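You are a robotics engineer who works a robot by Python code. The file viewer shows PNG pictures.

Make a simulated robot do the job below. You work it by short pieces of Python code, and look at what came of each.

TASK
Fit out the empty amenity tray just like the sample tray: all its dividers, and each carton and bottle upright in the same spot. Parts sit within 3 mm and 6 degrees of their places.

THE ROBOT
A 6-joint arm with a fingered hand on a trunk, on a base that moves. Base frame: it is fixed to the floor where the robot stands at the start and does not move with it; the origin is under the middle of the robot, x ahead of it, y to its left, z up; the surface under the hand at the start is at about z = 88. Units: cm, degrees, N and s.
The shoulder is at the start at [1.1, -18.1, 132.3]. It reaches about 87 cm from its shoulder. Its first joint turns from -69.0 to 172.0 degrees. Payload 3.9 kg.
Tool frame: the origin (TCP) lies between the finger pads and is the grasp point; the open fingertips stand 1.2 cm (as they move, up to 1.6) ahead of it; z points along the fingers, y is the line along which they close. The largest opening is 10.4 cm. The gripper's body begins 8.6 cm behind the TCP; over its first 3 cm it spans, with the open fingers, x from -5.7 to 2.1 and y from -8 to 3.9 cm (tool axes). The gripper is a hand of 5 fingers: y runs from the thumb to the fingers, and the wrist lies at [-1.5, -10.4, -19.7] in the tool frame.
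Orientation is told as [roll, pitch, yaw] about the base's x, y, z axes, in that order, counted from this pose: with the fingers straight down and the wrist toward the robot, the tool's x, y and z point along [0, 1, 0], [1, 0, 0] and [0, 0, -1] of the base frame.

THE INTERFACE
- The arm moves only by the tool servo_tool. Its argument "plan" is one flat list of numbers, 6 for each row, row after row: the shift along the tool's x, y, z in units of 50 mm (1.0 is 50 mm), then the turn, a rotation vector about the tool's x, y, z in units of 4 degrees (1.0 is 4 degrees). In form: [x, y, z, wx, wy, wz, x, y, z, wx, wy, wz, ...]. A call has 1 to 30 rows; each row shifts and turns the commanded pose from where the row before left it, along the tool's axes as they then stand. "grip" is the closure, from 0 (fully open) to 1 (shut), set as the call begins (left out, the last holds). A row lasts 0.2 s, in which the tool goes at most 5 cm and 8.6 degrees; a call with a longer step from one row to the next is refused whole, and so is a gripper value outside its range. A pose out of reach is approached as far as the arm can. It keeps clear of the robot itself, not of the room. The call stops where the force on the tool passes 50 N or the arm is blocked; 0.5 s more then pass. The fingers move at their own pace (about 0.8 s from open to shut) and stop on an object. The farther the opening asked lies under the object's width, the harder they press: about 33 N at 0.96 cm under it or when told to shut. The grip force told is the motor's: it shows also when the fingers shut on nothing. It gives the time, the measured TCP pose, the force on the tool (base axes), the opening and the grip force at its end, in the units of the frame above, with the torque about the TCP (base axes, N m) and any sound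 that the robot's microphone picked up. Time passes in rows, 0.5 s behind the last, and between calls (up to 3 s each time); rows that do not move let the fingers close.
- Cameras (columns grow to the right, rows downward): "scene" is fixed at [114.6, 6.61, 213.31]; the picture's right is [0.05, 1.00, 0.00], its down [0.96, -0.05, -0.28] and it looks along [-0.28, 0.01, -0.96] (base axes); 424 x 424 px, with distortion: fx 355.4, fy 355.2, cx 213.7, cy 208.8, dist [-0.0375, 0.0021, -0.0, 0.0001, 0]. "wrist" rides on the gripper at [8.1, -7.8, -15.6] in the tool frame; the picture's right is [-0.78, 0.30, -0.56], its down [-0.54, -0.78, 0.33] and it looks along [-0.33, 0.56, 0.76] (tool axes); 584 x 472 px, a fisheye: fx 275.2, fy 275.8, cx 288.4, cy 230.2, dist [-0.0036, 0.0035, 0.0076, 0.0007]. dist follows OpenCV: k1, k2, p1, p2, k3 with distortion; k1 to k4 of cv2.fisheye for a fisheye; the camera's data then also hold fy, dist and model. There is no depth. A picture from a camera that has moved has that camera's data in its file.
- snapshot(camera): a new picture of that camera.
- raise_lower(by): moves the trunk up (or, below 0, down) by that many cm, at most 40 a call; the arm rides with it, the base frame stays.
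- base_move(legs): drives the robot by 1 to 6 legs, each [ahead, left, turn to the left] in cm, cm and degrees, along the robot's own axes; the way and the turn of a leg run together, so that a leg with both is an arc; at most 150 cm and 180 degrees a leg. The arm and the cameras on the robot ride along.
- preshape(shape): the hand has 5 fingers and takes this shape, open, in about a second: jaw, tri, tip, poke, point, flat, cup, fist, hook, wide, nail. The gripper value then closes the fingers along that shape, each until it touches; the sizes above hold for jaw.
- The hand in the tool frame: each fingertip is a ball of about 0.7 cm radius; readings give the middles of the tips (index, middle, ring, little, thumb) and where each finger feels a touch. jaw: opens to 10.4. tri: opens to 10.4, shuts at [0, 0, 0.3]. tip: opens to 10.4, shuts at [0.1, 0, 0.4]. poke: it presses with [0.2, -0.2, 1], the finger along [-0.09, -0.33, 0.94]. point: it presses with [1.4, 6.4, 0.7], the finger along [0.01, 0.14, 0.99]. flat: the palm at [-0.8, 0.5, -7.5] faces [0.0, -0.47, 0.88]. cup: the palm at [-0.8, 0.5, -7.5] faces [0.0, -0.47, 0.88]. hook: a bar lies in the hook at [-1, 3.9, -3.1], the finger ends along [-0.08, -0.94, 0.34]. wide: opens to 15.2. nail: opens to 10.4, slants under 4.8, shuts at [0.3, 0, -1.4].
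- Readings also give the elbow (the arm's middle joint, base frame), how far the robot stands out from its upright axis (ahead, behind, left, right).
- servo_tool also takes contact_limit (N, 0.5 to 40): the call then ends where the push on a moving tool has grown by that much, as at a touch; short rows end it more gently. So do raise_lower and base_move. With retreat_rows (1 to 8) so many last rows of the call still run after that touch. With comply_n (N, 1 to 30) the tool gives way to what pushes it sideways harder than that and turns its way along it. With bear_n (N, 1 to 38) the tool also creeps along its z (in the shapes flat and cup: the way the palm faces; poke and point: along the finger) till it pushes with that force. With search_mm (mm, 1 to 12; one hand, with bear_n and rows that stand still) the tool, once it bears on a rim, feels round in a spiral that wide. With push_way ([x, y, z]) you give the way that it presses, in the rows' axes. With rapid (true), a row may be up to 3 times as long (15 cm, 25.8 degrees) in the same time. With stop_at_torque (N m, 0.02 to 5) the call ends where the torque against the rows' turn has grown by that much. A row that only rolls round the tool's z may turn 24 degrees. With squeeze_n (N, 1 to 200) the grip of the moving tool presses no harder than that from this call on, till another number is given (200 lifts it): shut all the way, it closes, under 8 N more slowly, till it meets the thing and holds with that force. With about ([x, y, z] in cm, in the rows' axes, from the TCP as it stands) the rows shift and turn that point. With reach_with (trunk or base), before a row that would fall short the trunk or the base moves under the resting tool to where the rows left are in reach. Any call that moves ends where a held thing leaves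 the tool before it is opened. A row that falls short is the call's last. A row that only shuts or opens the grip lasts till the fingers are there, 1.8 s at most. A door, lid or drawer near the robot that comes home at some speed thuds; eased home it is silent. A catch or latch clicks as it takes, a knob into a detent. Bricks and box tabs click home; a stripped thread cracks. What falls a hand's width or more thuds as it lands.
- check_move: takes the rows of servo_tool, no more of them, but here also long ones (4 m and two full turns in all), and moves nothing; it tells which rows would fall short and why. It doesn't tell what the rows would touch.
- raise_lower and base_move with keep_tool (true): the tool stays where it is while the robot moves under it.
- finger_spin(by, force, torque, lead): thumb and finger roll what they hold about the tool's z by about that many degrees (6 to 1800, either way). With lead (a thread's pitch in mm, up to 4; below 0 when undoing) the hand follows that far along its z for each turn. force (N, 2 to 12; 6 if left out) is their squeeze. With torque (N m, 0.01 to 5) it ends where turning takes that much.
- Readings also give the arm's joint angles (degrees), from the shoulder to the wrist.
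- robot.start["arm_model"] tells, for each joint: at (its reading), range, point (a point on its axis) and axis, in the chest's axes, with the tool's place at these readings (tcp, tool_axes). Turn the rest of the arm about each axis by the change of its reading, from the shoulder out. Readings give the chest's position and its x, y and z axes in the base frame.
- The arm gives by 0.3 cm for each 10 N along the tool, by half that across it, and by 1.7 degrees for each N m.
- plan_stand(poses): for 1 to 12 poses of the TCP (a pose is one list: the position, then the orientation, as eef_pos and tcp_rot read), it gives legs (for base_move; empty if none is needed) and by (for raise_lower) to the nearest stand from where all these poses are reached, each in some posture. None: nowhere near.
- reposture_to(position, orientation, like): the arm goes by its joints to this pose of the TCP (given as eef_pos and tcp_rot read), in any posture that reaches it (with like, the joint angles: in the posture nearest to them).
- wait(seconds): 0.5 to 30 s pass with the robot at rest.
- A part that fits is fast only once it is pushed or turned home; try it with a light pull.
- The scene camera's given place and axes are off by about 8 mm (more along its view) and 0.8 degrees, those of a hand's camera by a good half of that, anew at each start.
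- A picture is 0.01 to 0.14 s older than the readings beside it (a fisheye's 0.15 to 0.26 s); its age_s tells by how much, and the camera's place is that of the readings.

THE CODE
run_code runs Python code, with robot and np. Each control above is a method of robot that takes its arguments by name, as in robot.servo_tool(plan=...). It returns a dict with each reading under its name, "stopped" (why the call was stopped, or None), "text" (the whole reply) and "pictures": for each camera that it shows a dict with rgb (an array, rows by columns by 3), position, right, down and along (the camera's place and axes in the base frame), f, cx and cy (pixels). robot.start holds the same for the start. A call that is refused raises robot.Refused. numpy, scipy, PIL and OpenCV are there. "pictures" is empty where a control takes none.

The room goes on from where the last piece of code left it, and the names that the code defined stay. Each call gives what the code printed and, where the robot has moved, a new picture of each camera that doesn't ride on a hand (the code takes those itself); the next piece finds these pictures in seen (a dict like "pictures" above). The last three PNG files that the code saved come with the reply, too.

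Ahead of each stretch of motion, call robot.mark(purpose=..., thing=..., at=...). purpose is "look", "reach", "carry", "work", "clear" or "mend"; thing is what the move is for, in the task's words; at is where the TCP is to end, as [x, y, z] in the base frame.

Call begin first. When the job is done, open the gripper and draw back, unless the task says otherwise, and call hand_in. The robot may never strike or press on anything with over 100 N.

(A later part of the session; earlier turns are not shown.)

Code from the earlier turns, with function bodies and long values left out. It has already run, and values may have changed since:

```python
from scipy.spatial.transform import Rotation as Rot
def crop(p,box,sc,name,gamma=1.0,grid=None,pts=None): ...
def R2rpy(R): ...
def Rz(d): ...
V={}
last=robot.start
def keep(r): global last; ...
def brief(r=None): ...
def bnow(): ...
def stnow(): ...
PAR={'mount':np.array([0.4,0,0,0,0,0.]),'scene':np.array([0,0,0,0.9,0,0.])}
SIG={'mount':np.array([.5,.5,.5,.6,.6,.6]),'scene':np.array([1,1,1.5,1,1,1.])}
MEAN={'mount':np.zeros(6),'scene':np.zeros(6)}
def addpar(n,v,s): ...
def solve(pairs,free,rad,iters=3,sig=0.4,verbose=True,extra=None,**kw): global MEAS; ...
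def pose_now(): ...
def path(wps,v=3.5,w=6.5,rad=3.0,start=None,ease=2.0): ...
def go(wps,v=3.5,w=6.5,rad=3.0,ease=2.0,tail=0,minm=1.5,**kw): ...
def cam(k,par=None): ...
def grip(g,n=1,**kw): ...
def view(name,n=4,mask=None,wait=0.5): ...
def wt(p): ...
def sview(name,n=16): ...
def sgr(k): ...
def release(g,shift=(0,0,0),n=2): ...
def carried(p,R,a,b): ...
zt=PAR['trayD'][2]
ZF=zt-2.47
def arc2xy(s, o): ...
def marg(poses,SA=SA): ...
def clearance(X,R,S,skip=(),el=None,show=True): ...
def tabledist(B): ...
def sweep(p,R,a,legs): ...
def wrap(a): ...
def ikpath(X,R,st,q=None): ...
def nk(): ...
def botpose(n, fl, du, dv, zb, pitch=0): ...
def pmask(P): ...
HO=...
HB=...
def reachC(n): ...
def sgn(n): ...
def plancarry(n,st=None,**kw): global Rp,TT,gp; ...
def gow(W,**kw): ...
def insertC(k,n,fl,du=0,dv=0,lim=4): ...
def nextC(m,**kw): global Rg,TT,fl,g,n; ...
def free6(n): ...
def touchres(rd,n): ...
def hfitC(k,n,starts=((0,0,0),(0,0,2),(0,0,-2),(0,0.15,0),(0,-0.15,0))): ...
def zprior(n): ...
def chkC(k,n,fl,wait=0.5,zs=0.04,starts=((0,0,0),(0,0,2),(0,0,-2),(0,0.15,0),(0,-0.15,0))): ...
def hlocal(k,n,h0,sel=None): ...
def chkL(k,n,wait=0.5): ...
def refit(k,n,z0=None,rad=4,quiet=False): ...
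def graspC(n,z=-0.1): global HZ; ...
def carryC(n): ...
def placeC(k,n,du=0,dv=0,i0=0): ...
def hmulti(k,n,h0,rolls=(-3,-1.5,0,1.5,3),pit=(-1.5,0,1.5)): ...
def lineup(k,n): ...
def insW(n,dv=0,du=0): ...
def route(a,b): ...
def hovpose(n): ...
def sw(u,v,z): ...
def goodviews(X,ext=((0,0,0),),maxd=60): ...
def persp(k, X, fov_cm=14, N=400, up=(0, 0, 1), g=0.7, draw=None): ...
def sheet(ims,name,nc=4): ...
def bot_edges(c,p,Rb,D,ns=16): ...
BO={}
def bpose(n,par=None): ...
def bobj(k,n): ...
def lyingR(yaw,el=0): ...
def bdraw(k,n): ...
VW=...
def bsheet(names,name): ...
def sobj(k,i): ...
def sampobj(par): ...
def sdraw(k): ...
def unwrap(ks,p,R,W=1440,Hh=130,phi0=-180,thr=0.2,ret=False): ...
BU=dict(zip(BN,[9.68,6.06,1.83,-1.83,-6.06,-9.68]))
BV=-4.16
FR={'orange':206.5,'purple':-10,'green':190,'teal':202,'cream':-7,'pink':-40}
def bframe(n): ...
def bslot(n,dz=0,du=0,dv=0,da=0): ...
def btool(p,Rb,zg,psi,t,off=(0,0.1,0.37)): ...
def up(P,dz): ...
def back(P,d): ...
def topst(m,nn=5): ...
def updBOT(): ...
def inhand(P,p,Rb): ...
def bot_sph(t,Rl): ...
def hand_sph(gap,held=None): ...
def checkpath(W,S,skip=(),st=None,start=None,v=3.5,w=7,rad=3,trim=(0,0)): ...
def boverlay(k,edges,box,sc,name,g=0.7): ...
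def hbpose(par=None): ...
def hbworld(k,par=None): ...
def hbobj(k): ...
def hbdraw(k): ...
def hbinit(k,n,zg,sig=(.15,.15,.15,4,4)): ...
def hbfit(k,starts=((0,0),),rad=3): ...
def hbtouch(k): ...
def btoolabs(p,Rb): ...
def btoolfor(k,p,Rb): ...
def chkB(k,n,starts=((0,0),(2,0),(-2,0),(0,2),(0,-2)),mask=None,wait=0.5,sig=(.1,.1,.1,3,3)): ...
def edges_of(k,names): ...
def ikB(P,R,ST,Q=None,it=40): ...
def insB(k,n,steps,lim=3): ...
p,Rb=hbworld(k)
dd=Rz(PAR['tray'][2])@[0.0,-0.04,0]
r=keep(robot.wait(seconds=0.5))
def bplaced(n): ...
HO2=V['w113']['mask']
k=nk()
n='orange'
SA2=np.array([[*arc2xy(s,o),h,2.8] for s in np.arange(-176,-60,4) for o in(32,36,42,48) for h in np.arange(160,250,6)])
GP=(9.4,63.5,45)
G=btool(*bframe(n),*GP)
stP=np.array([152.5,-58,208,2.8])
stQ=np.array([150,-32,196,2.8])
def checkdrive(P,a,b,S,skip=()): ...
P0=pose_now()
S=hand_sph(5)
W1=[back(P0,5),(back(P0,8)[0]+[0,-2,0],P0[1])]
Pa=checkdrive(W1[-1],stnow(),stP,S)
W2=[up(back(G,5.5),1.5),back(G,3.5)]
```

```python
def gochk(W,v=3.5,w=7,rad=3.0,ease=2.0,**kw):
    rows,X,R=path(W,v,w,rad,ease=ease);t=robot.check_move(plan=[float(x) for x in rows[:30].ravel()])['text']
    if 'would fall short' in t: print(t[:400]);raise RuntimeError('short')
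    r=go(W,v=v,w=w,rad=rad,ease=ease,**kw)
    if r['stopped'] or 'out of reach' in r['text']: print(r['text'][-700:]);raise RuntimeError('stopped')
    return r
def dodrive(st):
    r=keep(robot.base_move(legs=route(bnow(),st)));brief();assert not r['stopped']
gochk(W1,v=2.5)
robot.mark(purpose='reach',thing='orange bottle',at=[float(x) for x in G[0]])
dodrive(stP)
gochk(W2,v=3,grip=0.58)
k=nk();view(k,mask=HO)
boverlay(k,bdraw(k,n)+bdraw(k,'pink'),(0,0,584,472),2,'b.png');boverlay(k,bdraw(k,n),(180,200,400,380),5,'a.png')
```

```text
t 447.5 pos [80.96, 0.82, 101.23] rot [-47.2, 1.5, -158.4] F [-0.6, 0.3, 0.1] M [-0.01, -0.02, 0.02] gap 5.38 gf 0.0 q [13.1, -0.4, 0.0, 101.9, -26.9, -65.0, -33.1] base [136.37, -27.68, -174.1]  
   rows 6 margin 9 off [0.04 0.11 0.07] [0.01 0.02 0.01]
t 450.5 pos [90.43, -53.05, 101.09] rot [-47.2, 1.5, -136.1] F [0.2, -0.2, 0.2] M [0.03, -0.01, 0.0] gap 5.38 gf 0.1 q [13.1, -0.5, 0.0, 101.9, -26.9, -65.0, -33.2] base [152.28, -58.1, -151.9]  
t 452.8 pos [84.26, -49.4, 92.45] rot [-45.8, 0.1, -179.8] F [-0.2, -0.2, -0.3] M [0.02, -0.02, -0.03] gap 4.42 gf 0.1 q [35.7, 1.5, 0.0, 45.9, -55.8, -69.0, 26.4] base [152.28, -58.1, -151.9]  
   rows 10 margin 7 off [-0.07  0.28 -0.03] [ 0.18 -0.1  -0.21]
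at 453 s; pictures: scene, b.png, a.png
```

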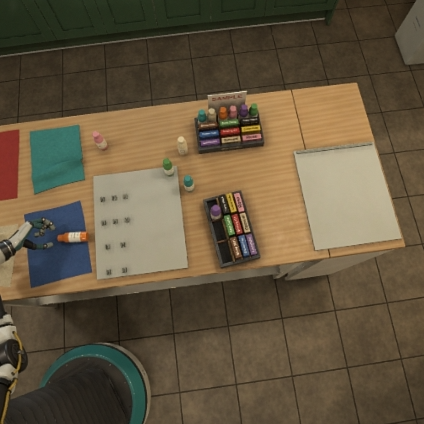

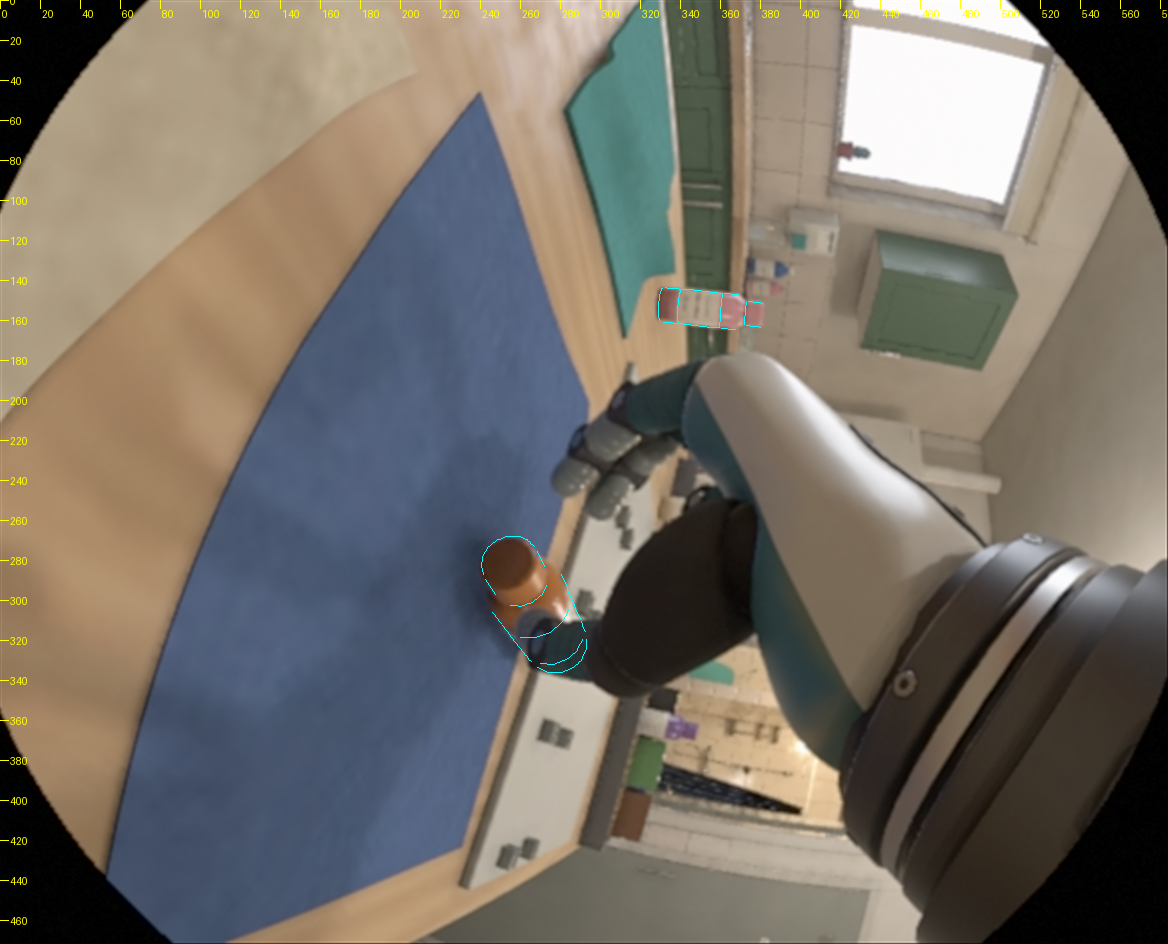

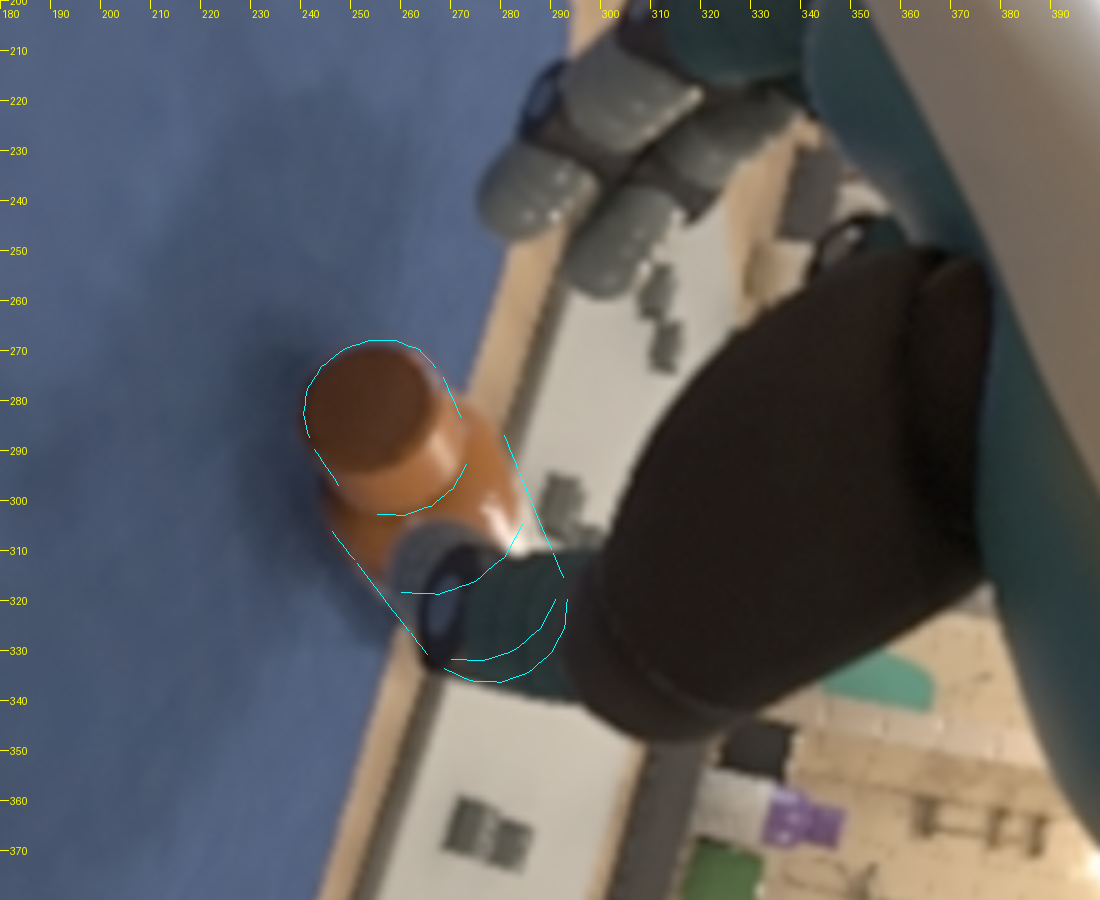

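```python
MEAN['b_orange']=PAR['b_orange'].copy();SIG['b_orange'][:]=[.2,.08,.15,.5,.5]
solve([bobj(k,n)],['b_orange'],2.5,step=3,endm=0.5)
MEAN['b_pink']=PAR['b_pink'].copy();VW['pink']=['w0','w1',k,'w96']
solve([bobj(k_,'pink') for k_ in VW['pink']],['b_pink'],2,step=3,endm=0.5)
kp=k;sheet([unwrap([k],*bpose('pink')),unwrap(['w0'],*bpose('pink'))],'b.png',1)
G=btool(*bframe(n),*GP);G=up(G,0.08);print(G[0])
r=go([G],v=1.0,contact_limit=3);assert not r['stopped']
k=nk();view(k,mask=HO);solve([bobj(k,n)],['b_orange'],2.5,step=3,endm=0.5)
c=cam(k);p,Rb=bframe(n);print('axis point in tool',c['R'].T@(p+9.4*Rb[:,2]-c['tcp']))
boverlay(k,bdraw(k,n),(180,200,400,380),5,'a.png')
```

```text
n 29 mad px 0.20
  b_orange [ 84.22 -37.49  89.84  -0.56   0.67] +- [0.08 0.07 0.08 0.42 0.42]
n 177 mad px 0.30
  b_pink [ 48.23 -33.62  88.01  -0.23  -0.22] +- [0.03 0.02 0.02 0.17 0.19]
[ 84.41 -47.16  90.07]
t 455.4 pos [84.43, -47.12, 89.96] rot [-45.5, -0.1, -179.3] F [-0.1, 0.3, -0.2] M [0.03, 0.03, 0.05] gap 4.42 gf 0.1 q [33.2, 3.6, 0.0, 45.1, -54.8, -65.4, 28.6] base [152.28, -58.1, -151.9]  
   rows 6 margin 20 off [ 0.02  0.04 -0.11] [-0.17  0.1   0.14]
n 30 mad px 0.34
  b_orange [ 84.18 -37.49  89.82  -0.48   0.69] +- [0.09 0.07 0.08 0.46 0.43]
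axis point in tool [0.   0.1  0.41]
at 456 s; pictures: scene, b.png, a.png
```

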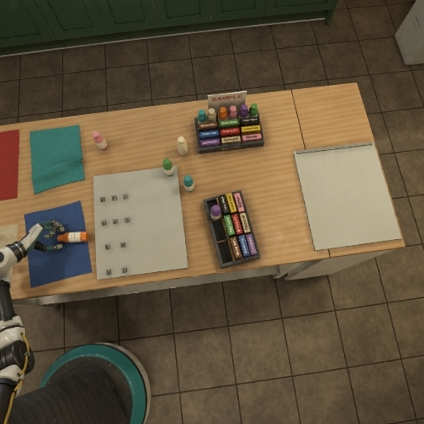

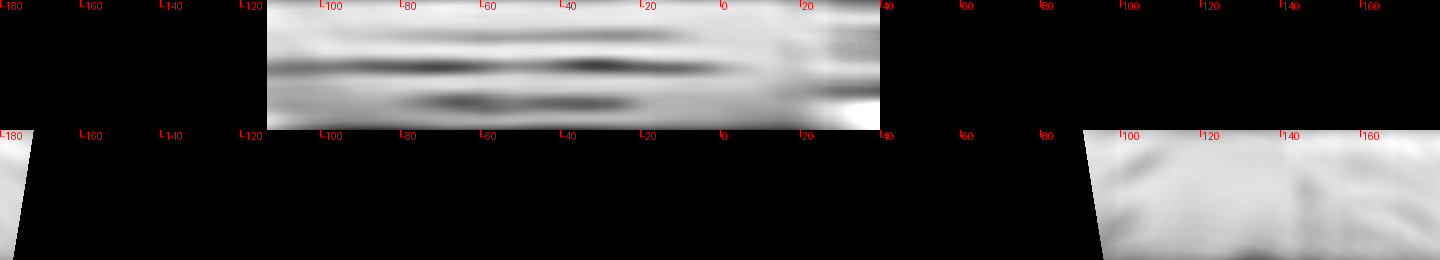

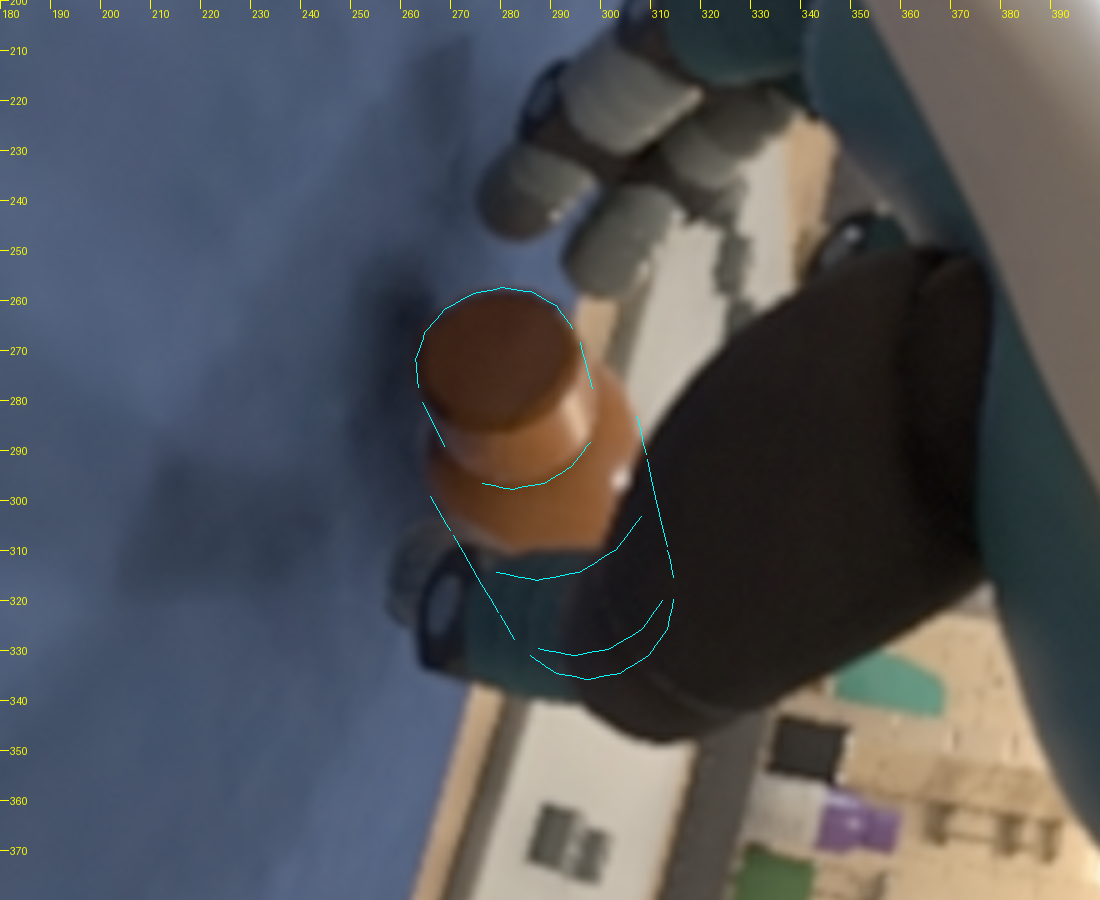

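```python
FR['pink']=-50
hbinit(k,n,9.4)
r=grip(1.0,n=1,squeeze_n=18)
k=nk();view(k,mask=HB);hbfit(k,((0,0),(3,0),(-3,0),(0,3),(0,-3)))
boverlay(k,hbdraw(k),(220,220,360,360),8,'a.png',g=0.55)
sview('s124');crop(V['s124'],(10,205,100,265),12,'b.png',0.7,10)
```

```text
t 457.6 pos [84.46, -47.17, 89.97] rot [-45.5, 0.0, -179.5] F [-0.8, 0.0, 0.5] M [0.04, -0.02, 0.0] gap 1.76 gf 17.8 q [33.3, 3.6, 0.0, 44.9, -54.9, -65.5, 28.6] base [152.28, -58.1, -151.9]  
   tips [[0.93, 1.4, 0.51], [-0.94, 1.38, 0.38], [-2.5, -0.76, -5.68], [-3.63, -0.79, -6.35], [-0.01, -1.92, 0.41]] ['touch: [[0.87, 0.94, 0.26], [-1.0, 1.06, 0.77], -, -, [0.09, -1.39, 0.29]]']
w122 hb [-0.06 -0.09  0.51 -1.68  1.17] n 37 mad 0.16 [204, 205, 299, 217, 200] touch [1.  1.8 2. ]
at 458 s; pictures: scene, a.png, b.png
```

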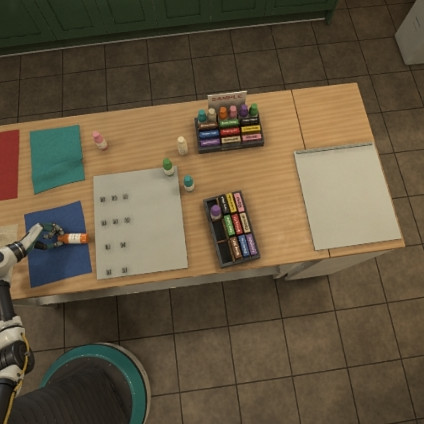

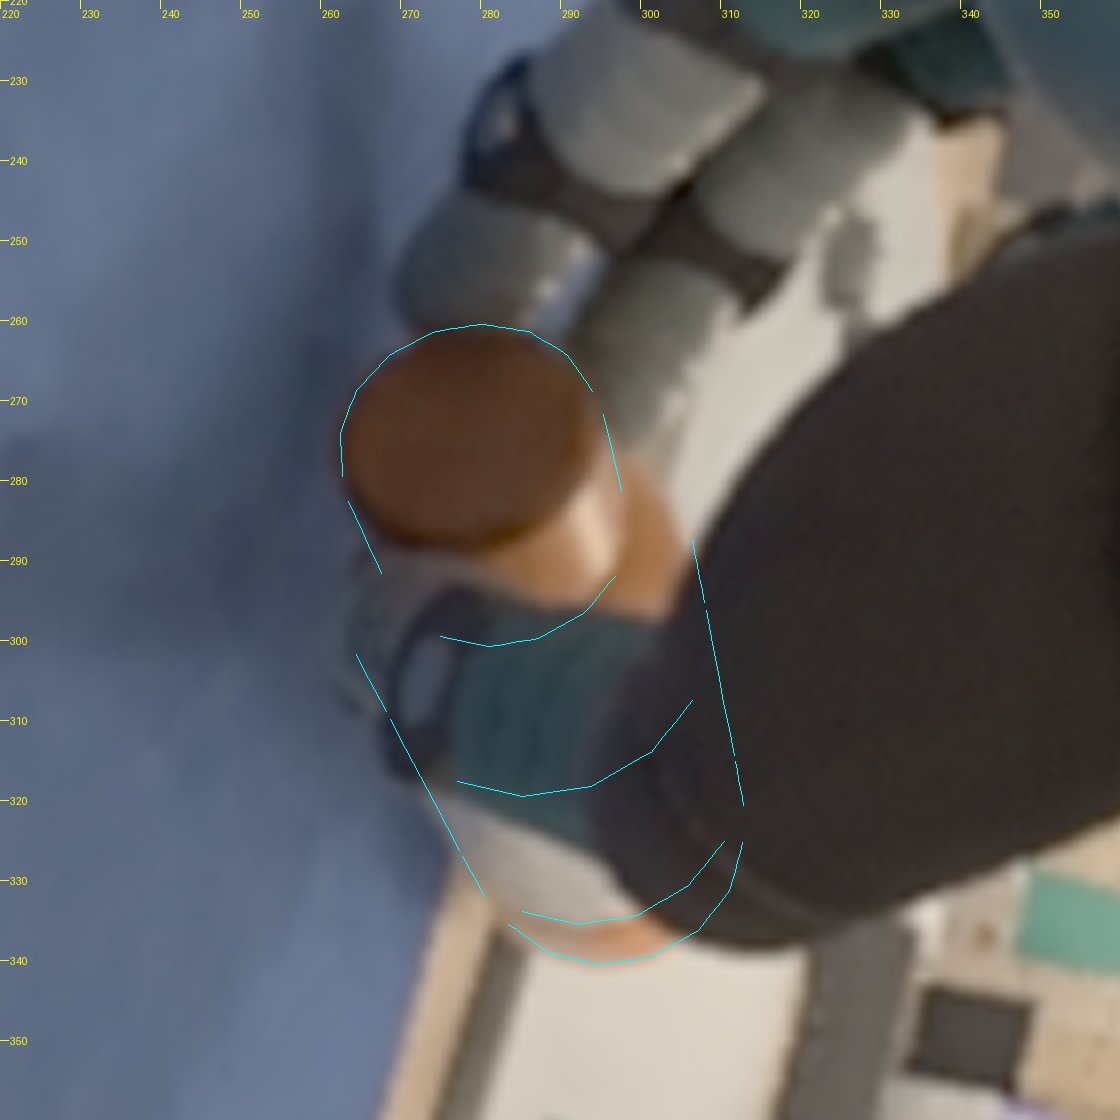

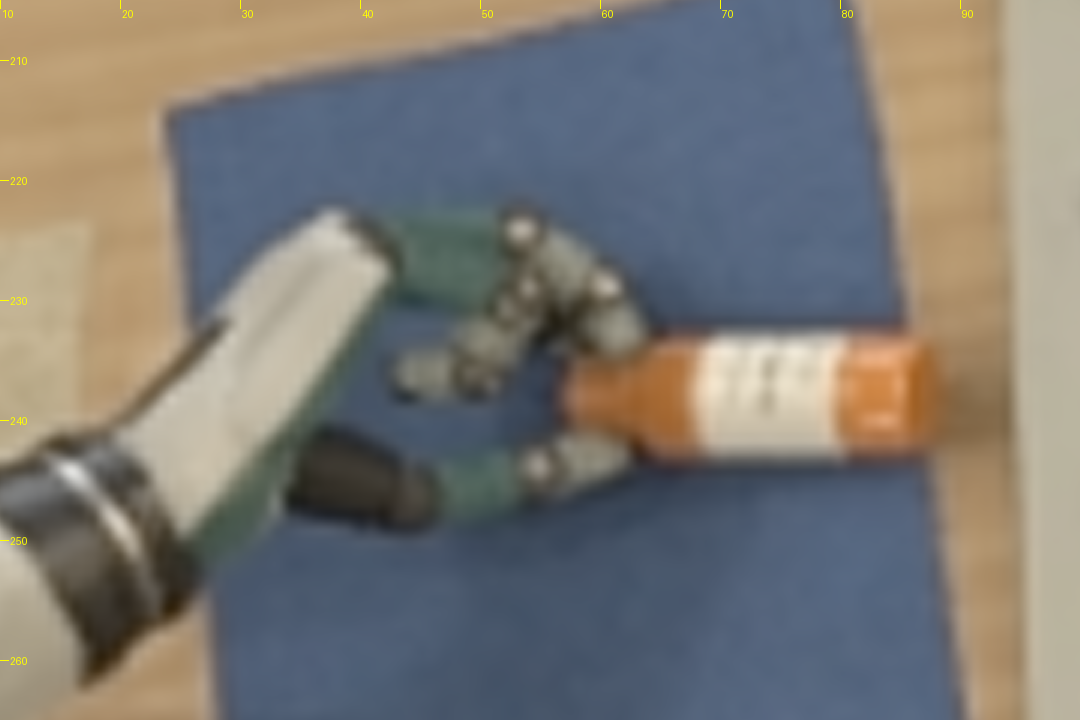

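```python
p,Rb=hbworld(k);axh=np.cross(Rb[:,2],[0,0,1.]);axh/=np.linalg.norm(axh);piv=p-[0,0,1.7];el0=np.degrees(np.arcsin(Rb[2,2]))
def tipup(a,dz,yaw=0):
    Rr=Rot.from_rotvec(axh*np.radians(a-el0)).as_matrix();return btoolabs(piv+Rz(yaw)@Rr@(p-piv)+[0,0,dz],Rz(yaw)@Rr@Rb)
W1=[tipup(12,0.15),tipup(25,0.25),tipup(40,0.4),tipup(55,0.9),tipup(72,2.5,3),tipup(90,5.5,8)]
S=hand_sph(2.4,bot_sph(*hbpose()))
checkpath(W1,hand_sph(2.4),('b_orange',),v=2,w=6,rad=1)
print([(x.round(1),R2rpy(R).round(0)) for x,R in W1])
Pa=checkdrive(W1[-1],stnow(),stQ,S,('b_orange',));print(Pa[0],R2rpy(Pa[1]))
W2=[btoolabs(*bslot(n,dz=zt-ZF+1.8,dv=-3.5)),btoolabs(*bslot(n,dz=zt-ZF+1.3,dv=-0.8))]
checkpath(W2,S,('b_orange',),st=stQ,start=Pa,v=2.5)
checkpath([btoolabs(*bslot(n))],hand_sph(3.8),('b_orange',),st=stQ,start=W2[-1],v=1)
```

```text
rows 18 margin 15.0 q2max 65.0 elbow z 107.0
   clear [(0.4, 'table', 0, 0), (24.3, 'b_green', 17, 19), (26.6, 'b_teal', 17, 19)]
[(array([ 84.3, -46.5,  92.3]), array([ -33.,   -0., -180.])), (array([ 84.3, -45.4,  94.3]), array([ -20.,   -1., -180.])), (array([ 84.4, -43.6,  96.4]), array([  -5.,   -1., -180.])), (array([ 84.5, -41.4,  98.2]), array([ 10.,  -2., 180.])), (array([ 84.6, -38.5, 100.5]), array([  27.,   -2., -178.])), (array([ 84.3, -35.4, 103.4]), array([  45.,   -2., -173.]))]
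   legs [[-8.0, -25.0, -12.0]] table 47.0
   clear [(2.6, 'tray', 25, 22), (5.3, 'table', 1, 22), (5.7, 'b_purple', 22, 8)]
[ 88.32   4.45 103.4 ] [ 44.92  -2.02 174.41]
   rows 5 margin 14.0 q2max 66.0 elbow z 121.0
   clear [(1.3, 'tray', 4, 22), (1.6, 'green', 4, 17), (2.5, 'brown', 4, 17)]
   rows 6 margin 16.0 q2max 64.0 elbow z 119.0
   clear [(1.8, 'green', 5, 1), (2.7, 'b_purple', 5, 2), (3.7, 'brown', 5, 7)]
at 458 s; pictures: none, as the robot has not moved
```

```python
robot.mark(purpose='carry',thing='orange bottle',at=[float(x) for x in btoolabs(*bslot(n))[0]])
gochk(W1,v=2,w=6,rad=1)
HBO=pmask([(260,298),(264,287),(276,287),(286,293),(300,294),(307,278),(318,262),(345,246),(345,175),(584,172),(584,472),(400,472),(370,335),(322,342),(305,340),(292,329),(268,321),(260,310)])
k=nk();view(k,mask=HBO);MEAN['hb']=PAR['hb'].copy();SIG['hb'][:]=[.12,.12,.12,8,8];hbfit(k,[(a,b) for a in(-4,0,4) for b in(-4,0,4)])
boverlay(k,hbdraw(k),(220,220,360,360),8,'a.png',g=0.55);print(last['touch'],last['mean force'],hbworld(k)[1][:,2])
```

```text
t 462.5 pos [84.46, -35.33, 103.39] rot [44.9, -2.3, -173.4] F [0.1, -0.2, -0.8] M [0.01, 0.0, -0.01] gap 1.6 gf 17.9 q [6.2, 64.6, 0.0, 76.9, 103.4, -45.1, 7.7] base [152.28, -58.1, -151.9]  
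   rows 18 margin 15 off [ 0.13  0.06 -0.01] [-0.01  0.28  0.09]
w123 hb [-0.08 -0.14  0.6   2.44  3.9 ] n 35 mad 0.37 [138, 173, 181, 140, 169, 170, 139, 158, 185] touch [0.7 1.9 0.7]
[[0.8, 0.9, 0.31], [-0.94, 0.92, 0.57], None, None, [0.04, -1.29, 0.34]] [-0.17, 0.37, -0.6] [0.04 0.08 1.  ]
at 463 s; pictures: scene, a.png
```

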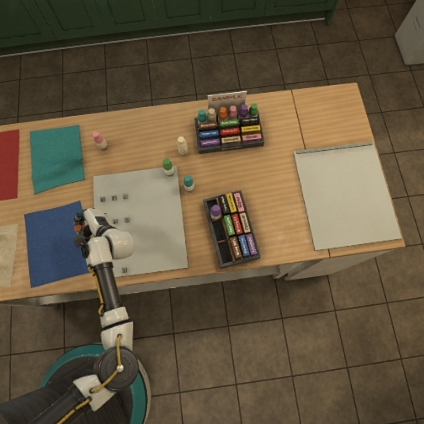

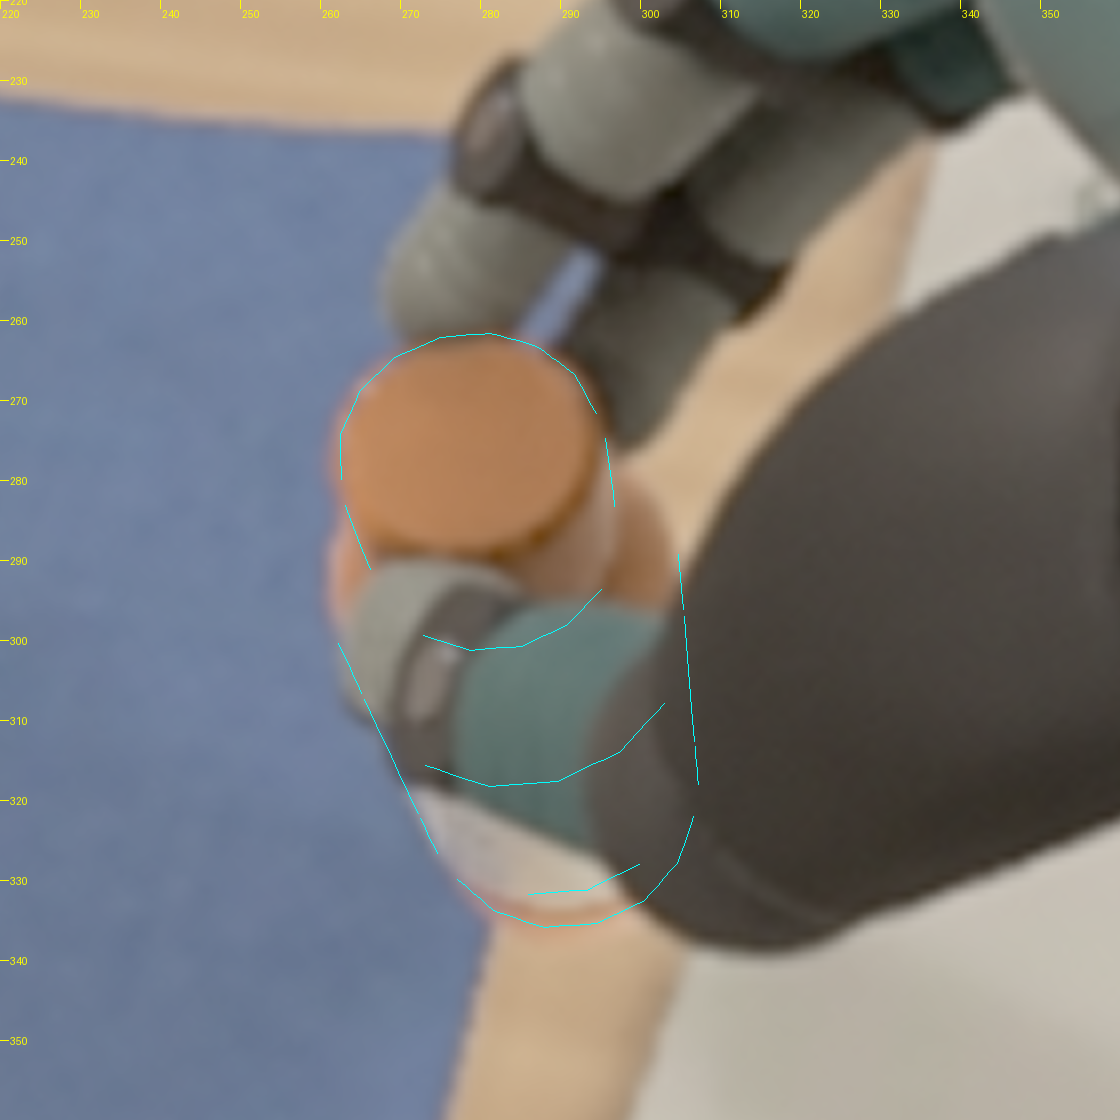

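```python
def bot_edges(c,p,Rb,D,ns=16):
    R,Rc,H,Hc,Hs,l0,l1=D;ax=Rb[:,2];E=[];N=[]
    q=c-p;qr=q-ax*(q@ax);dr=np.linalg.norm(qr);e1=qr/dr;e2=np.cross(ax,e1)
    for r,z0,z1 in((R,l0+.1,l1-.1),(R,l1+.1,Hs-.1),(Rc,Hc+.2,H-.25),(R,0.35,l0-.1)):
        ca=min(r/dr,0.999);sa=np.sqrt(1-ca*ca)
        for s in(1,-1):
            o=p+r*(ca*e1+s*sa*e2);E.append([o+z0*ax,o+z1*ax]);d=c-o-ax*(z0+z1)/2;d/=np.linalg.norm(d)
            N.append([d,d] if dr>r*1.3 else [-d,-d])
    an=np.arange(ns+1)*2*np.pi/ns;rad=np.cos(an)[:,None]*e1+np.sin(an)[:,None]*e2;mid=rad[1:]+rad[:-1];mid/=np.linalg.norm(mid,axis=1)[:,None]
    for r,z,kind in((Rc-0.05,H-0.05,1),(R,l0,0),(R,l1,0),(R-0.08,0.05,-1),(Rc,Hc,0),(R,Hs,2)):
        P=p+z*ax+rad*r*1.013
        for i in range(ns):
            E.append([P[i],P[i+1]]);d=c-P[i];d/=np.linalg.norm(d)
            if kind==0: v_=mid[i]@d>0.25
            elif kind==1: v_=(mid[i]@d)*(ax@d)<-0.02 if abs(ax@d)>0.05 else False
            elif kind==2: v_=ax@d>0.7 and -0.33<(mid[i]@d)<0.0
            else: v_=(mid[i]@d)*(-ax@d)<-0.02 if abs(ax@d)>0.05 else False
            N.append([d,d] if v_ else [-d,-d])
    return np.array(E),np.array(N)
SIG['hb'][:]=[.12,.12,.12,8,8];hbfit(k,[(a,b) for a in(-2,0,2) for b in(-2,0,2)],rad=2)
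dodrive(stQ)
W2=[btoolabs(*bslot(n,dz=zt-ZF+1.8,dv=-3.5)),btoolabs(*bslot(n,dz=zt-ZF+1.2,dv=-0.25))]
assert checkpath(W2,hand_sph(2.4,bot_sph(*hbpose())),('b_orange',),v=2.5)>0.8
gochk(W2,v=2.5)
k=nk();chkB(k,n,starts=[(a,b) for a in(-2,0,2) for b in(-2,0,2)],mask=HBO)
boverlay(k,hbdraw(k)+edges_of(k,['tray','D3','E1','E2']),(220,220,380,380),7,'a.png',g=0.55)
sview('s125');c=cam('s125');boverlay('s125',list(bot_edges(c['position'],*hbworld(k),PAR['BD'])[0][[0,1,2,3,6,7]+list(range(56,72))])+edges_of('s125',['tray','D3']),(200,205,250,255),20,'b.png')
```

```text
w123 hb [-0.12 -0.13  0.6   2.53  4.06] n 39 mad 0.25 [230, 239, 236, 233, 264, 250, 212, 245, 245] touch [0.8 1.7 0.7]
t 466.1 pos [88.34, 4.51, 103.46] rot [44.9, -2.3, 174.6] F [0.2, 0.4, -0.8] M [-0.01, 0.03, 0.0] gap 1.6 gf 18.5 q [6.2, 64.5, 0.0, 76.9, 103.3, -45.2, 7.7] base [150.22, -32.08, -163.9]  
   rows 5 margin 15.0 q2max 65.0 elbow z 121.0
   clear [(1.1, 'green', 4, 17), (1.2, 'tray', 4, 22), (2.1, 'brown', 4, 17)]
t 467.5 pos [86.58, 10.03, 102.67] rot [40.6, 0.6, 165.3] F [0.0, 1.2, -0.4] M [0.0, -0.02, 0.0] gap 1.59 gf 17.7 q [10.5, 63.0, 0.0, 71.0, 90.7, -46.5, 16.6] base [150.22, -32.09, -163.9]  
   rows 5 margin 15 off [-0.05 -0.08  0.02] [-0.18 -0.11  0.23]
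w124 hb [-0.08 -0.15  0.64  0.98  3.3 ] n 54 mad 0.25 [363, 362, 355, 265, 361, 363, 258, 266, 244] touch [-0.6  1.9  0.4]
  view [ 0.05 -0.06 -0.02  0.01 -0.02 -0.02] 282 mad 0.44 F [-0.01, 0.12, -1.09]
  base [ 0.21 -0.3  92.7 ] top [ -0.09  -0.41 102.99] tilt about u,v / yaw [ 0.6 -1.7  0.1]
at 468 s; pictures: scene, a.png, b.png
```

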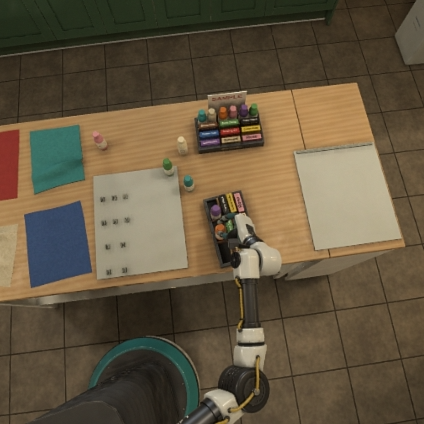

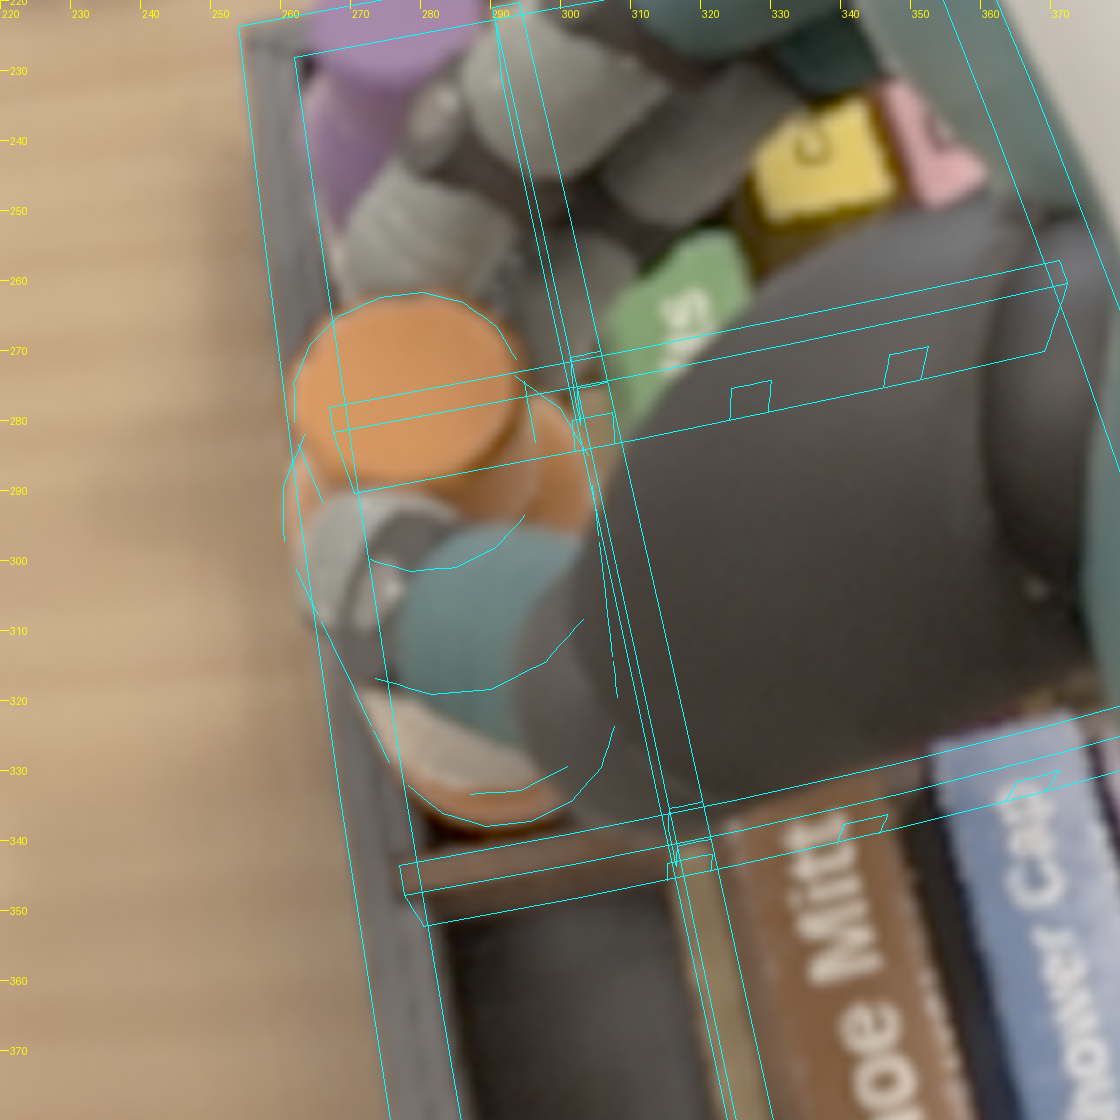

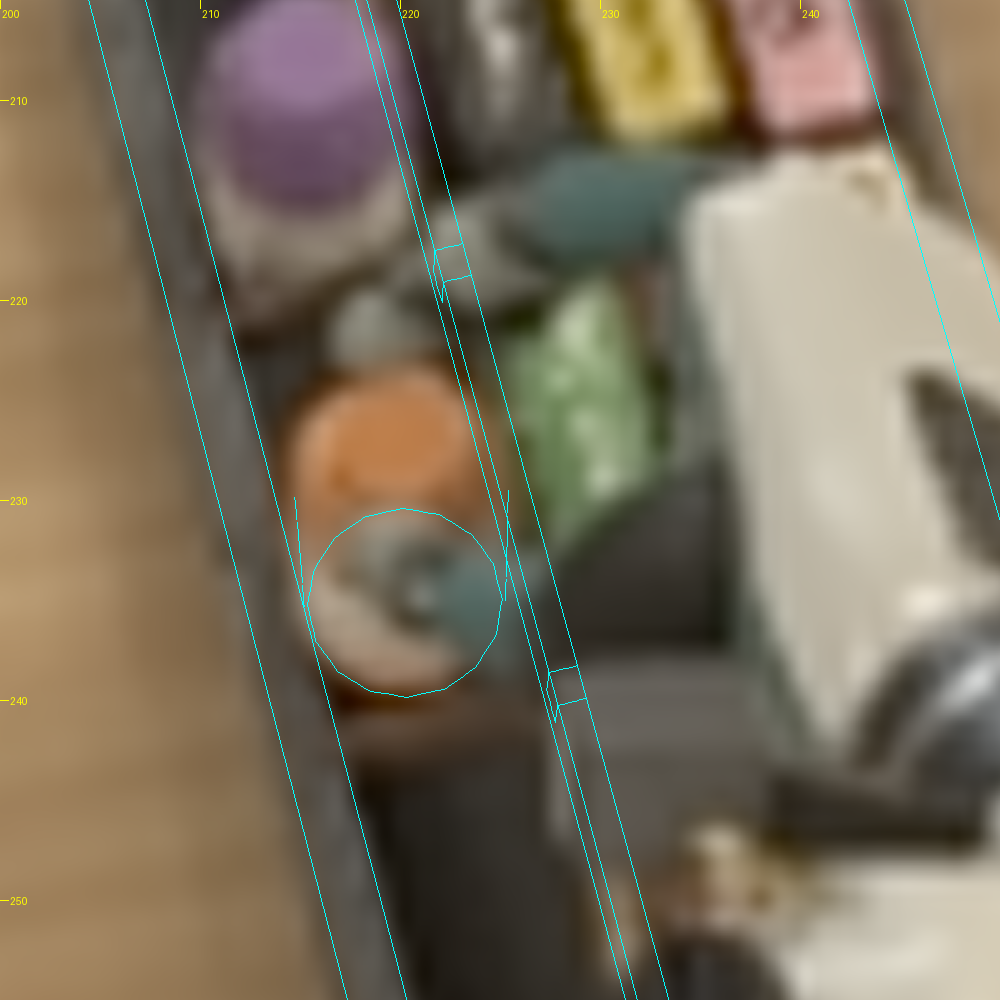

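```python
r=insB(k,n,[(-0.2,-0.05,zt+0.8),(-0.25,-0.05,zt+0.4)])
k=nk();chkB(k,n,starts=[(0,0),(1,0),(-1,0),(0,1),(0,-1)],mask=HBO,sig=(.08,.08,.08,2,2))
boverlay(k,hbdraw(k)+edges_of(k,['tray','D3','E1','E2']),(240,260,350,380),9,'a.png',g=0.5)
crop(V[k],(240,260,350,380),9,'b.png',0.5,10)
```

```text
t 468.8 pos [86.46, 10.42, 101.91] rot [41.9, -0.6, 165.0] F [-0.1, -0.6, -1.3] M [-0.06, -0.01, -0.01] gap 1.59 gf 18.1 q [11.1, 62.0, 0.0, 68.5, 93.2, -45.5, 12.7] base [150.23, -32.09, -163.9]  
   margin 18 off [0.16 0.04 0.04]
w125 hb [-0.07 -0.14  0.66  0.77  3.19] n 53 mad 0.34 [313, 313, 313, 316, 313] touch [ 0.2  0.8 -0.1]
  view [ 0.05 -0.04 -0.04  0.01 -0.01  0.04] 292 mad 0.33 F [0.28, 0.01, -0.77]
  base [-0.17 -0.01 91.88] top [ -0.22  -0.05 102.18] tilt about u,v / yaw [ 0.2 -0.3  0. ]
at 469 s; pictures: scene, a.png, b.png
```

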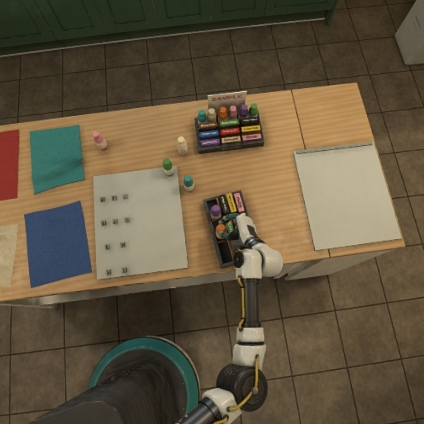

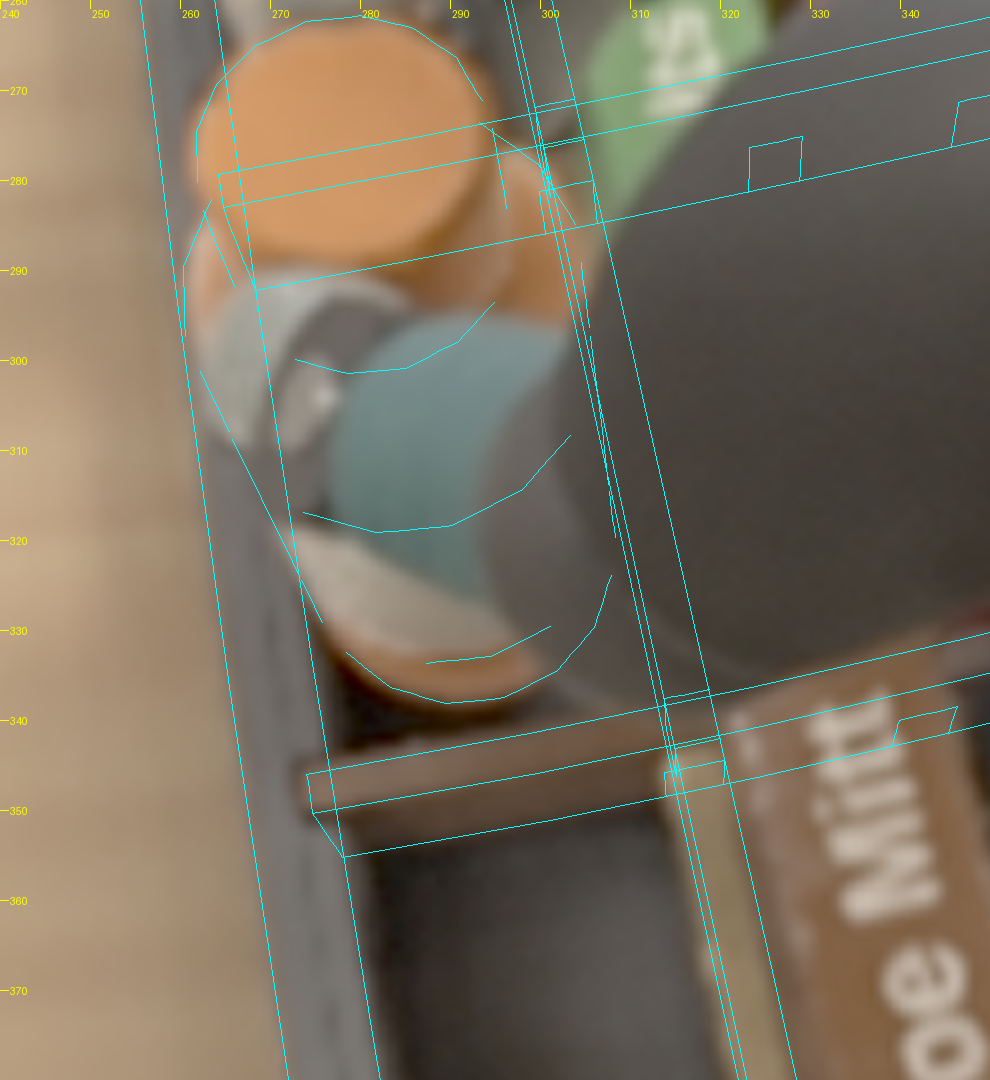

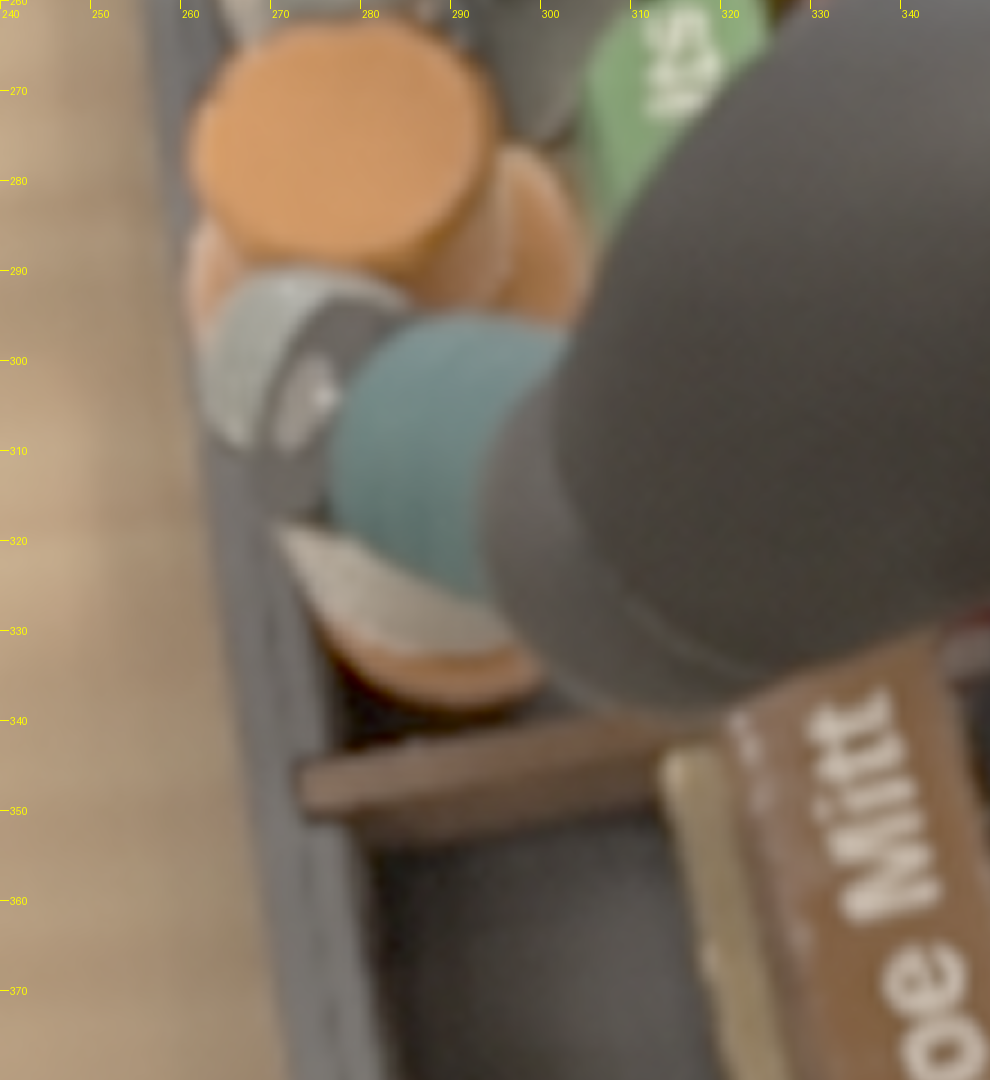

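```python
r=insB(k,n,[(-0.2,0,zt+0.15),(-0.2,0,zt-0.1),(-0.2,0,zt-0.5),(-0.12,0,zt-1.0),(-0.02,0,zt-1.5),(0.0,0,zt-2.0),(0.0,0,ZF+0.12),(0,0,ZF-0.1)],lim=2.5)
k=nk();chkB(k,n,starts=[(0,0),(2,0),(-2,0),(0,2),(0,-2)],mask=HBO,sig=(.08,.08,.08,2,2))
boverlay(k,hbdraw(k)+edges_of(k,['tray','D3','E1','E2']),(240,250,350,370),9,'a.png',g=0.5)
```

```text
t 471.3 pos [86.56, 10.52, 98.95] rot [42.5, -0.9, 165.0] F [-0.1, -0.2, 0.4] M [0.02, 0.01, 0.0] gap 1.59 gf 18.7 q [12.9, 58.6, 0.0, 63.5, 94.4, -45.4, 6.5] base [150.23, -32.09, -163.9]  
   margin 19 off [0.01 0.04 0.02]
w126 hb [-0.03 -0.13  0.68  0.46  3.05] n 50 mad 0.33 [297, 215, 297, 276, 299] touch [0.5 1.7 1. ]
  view [ 0.03 -0.11 -0.13 -0.02 -0.02  0.02] 330 mad 0.26 F [-0.03, -0.43, 1.09]
  base [-0.08 -0.05 88.9 ] top [-0.08 -0.02 99.2 ] tilt about u,v / yaw [-0.1  0.  -0. ]
at 472 s; pictures: scene, a.png
```

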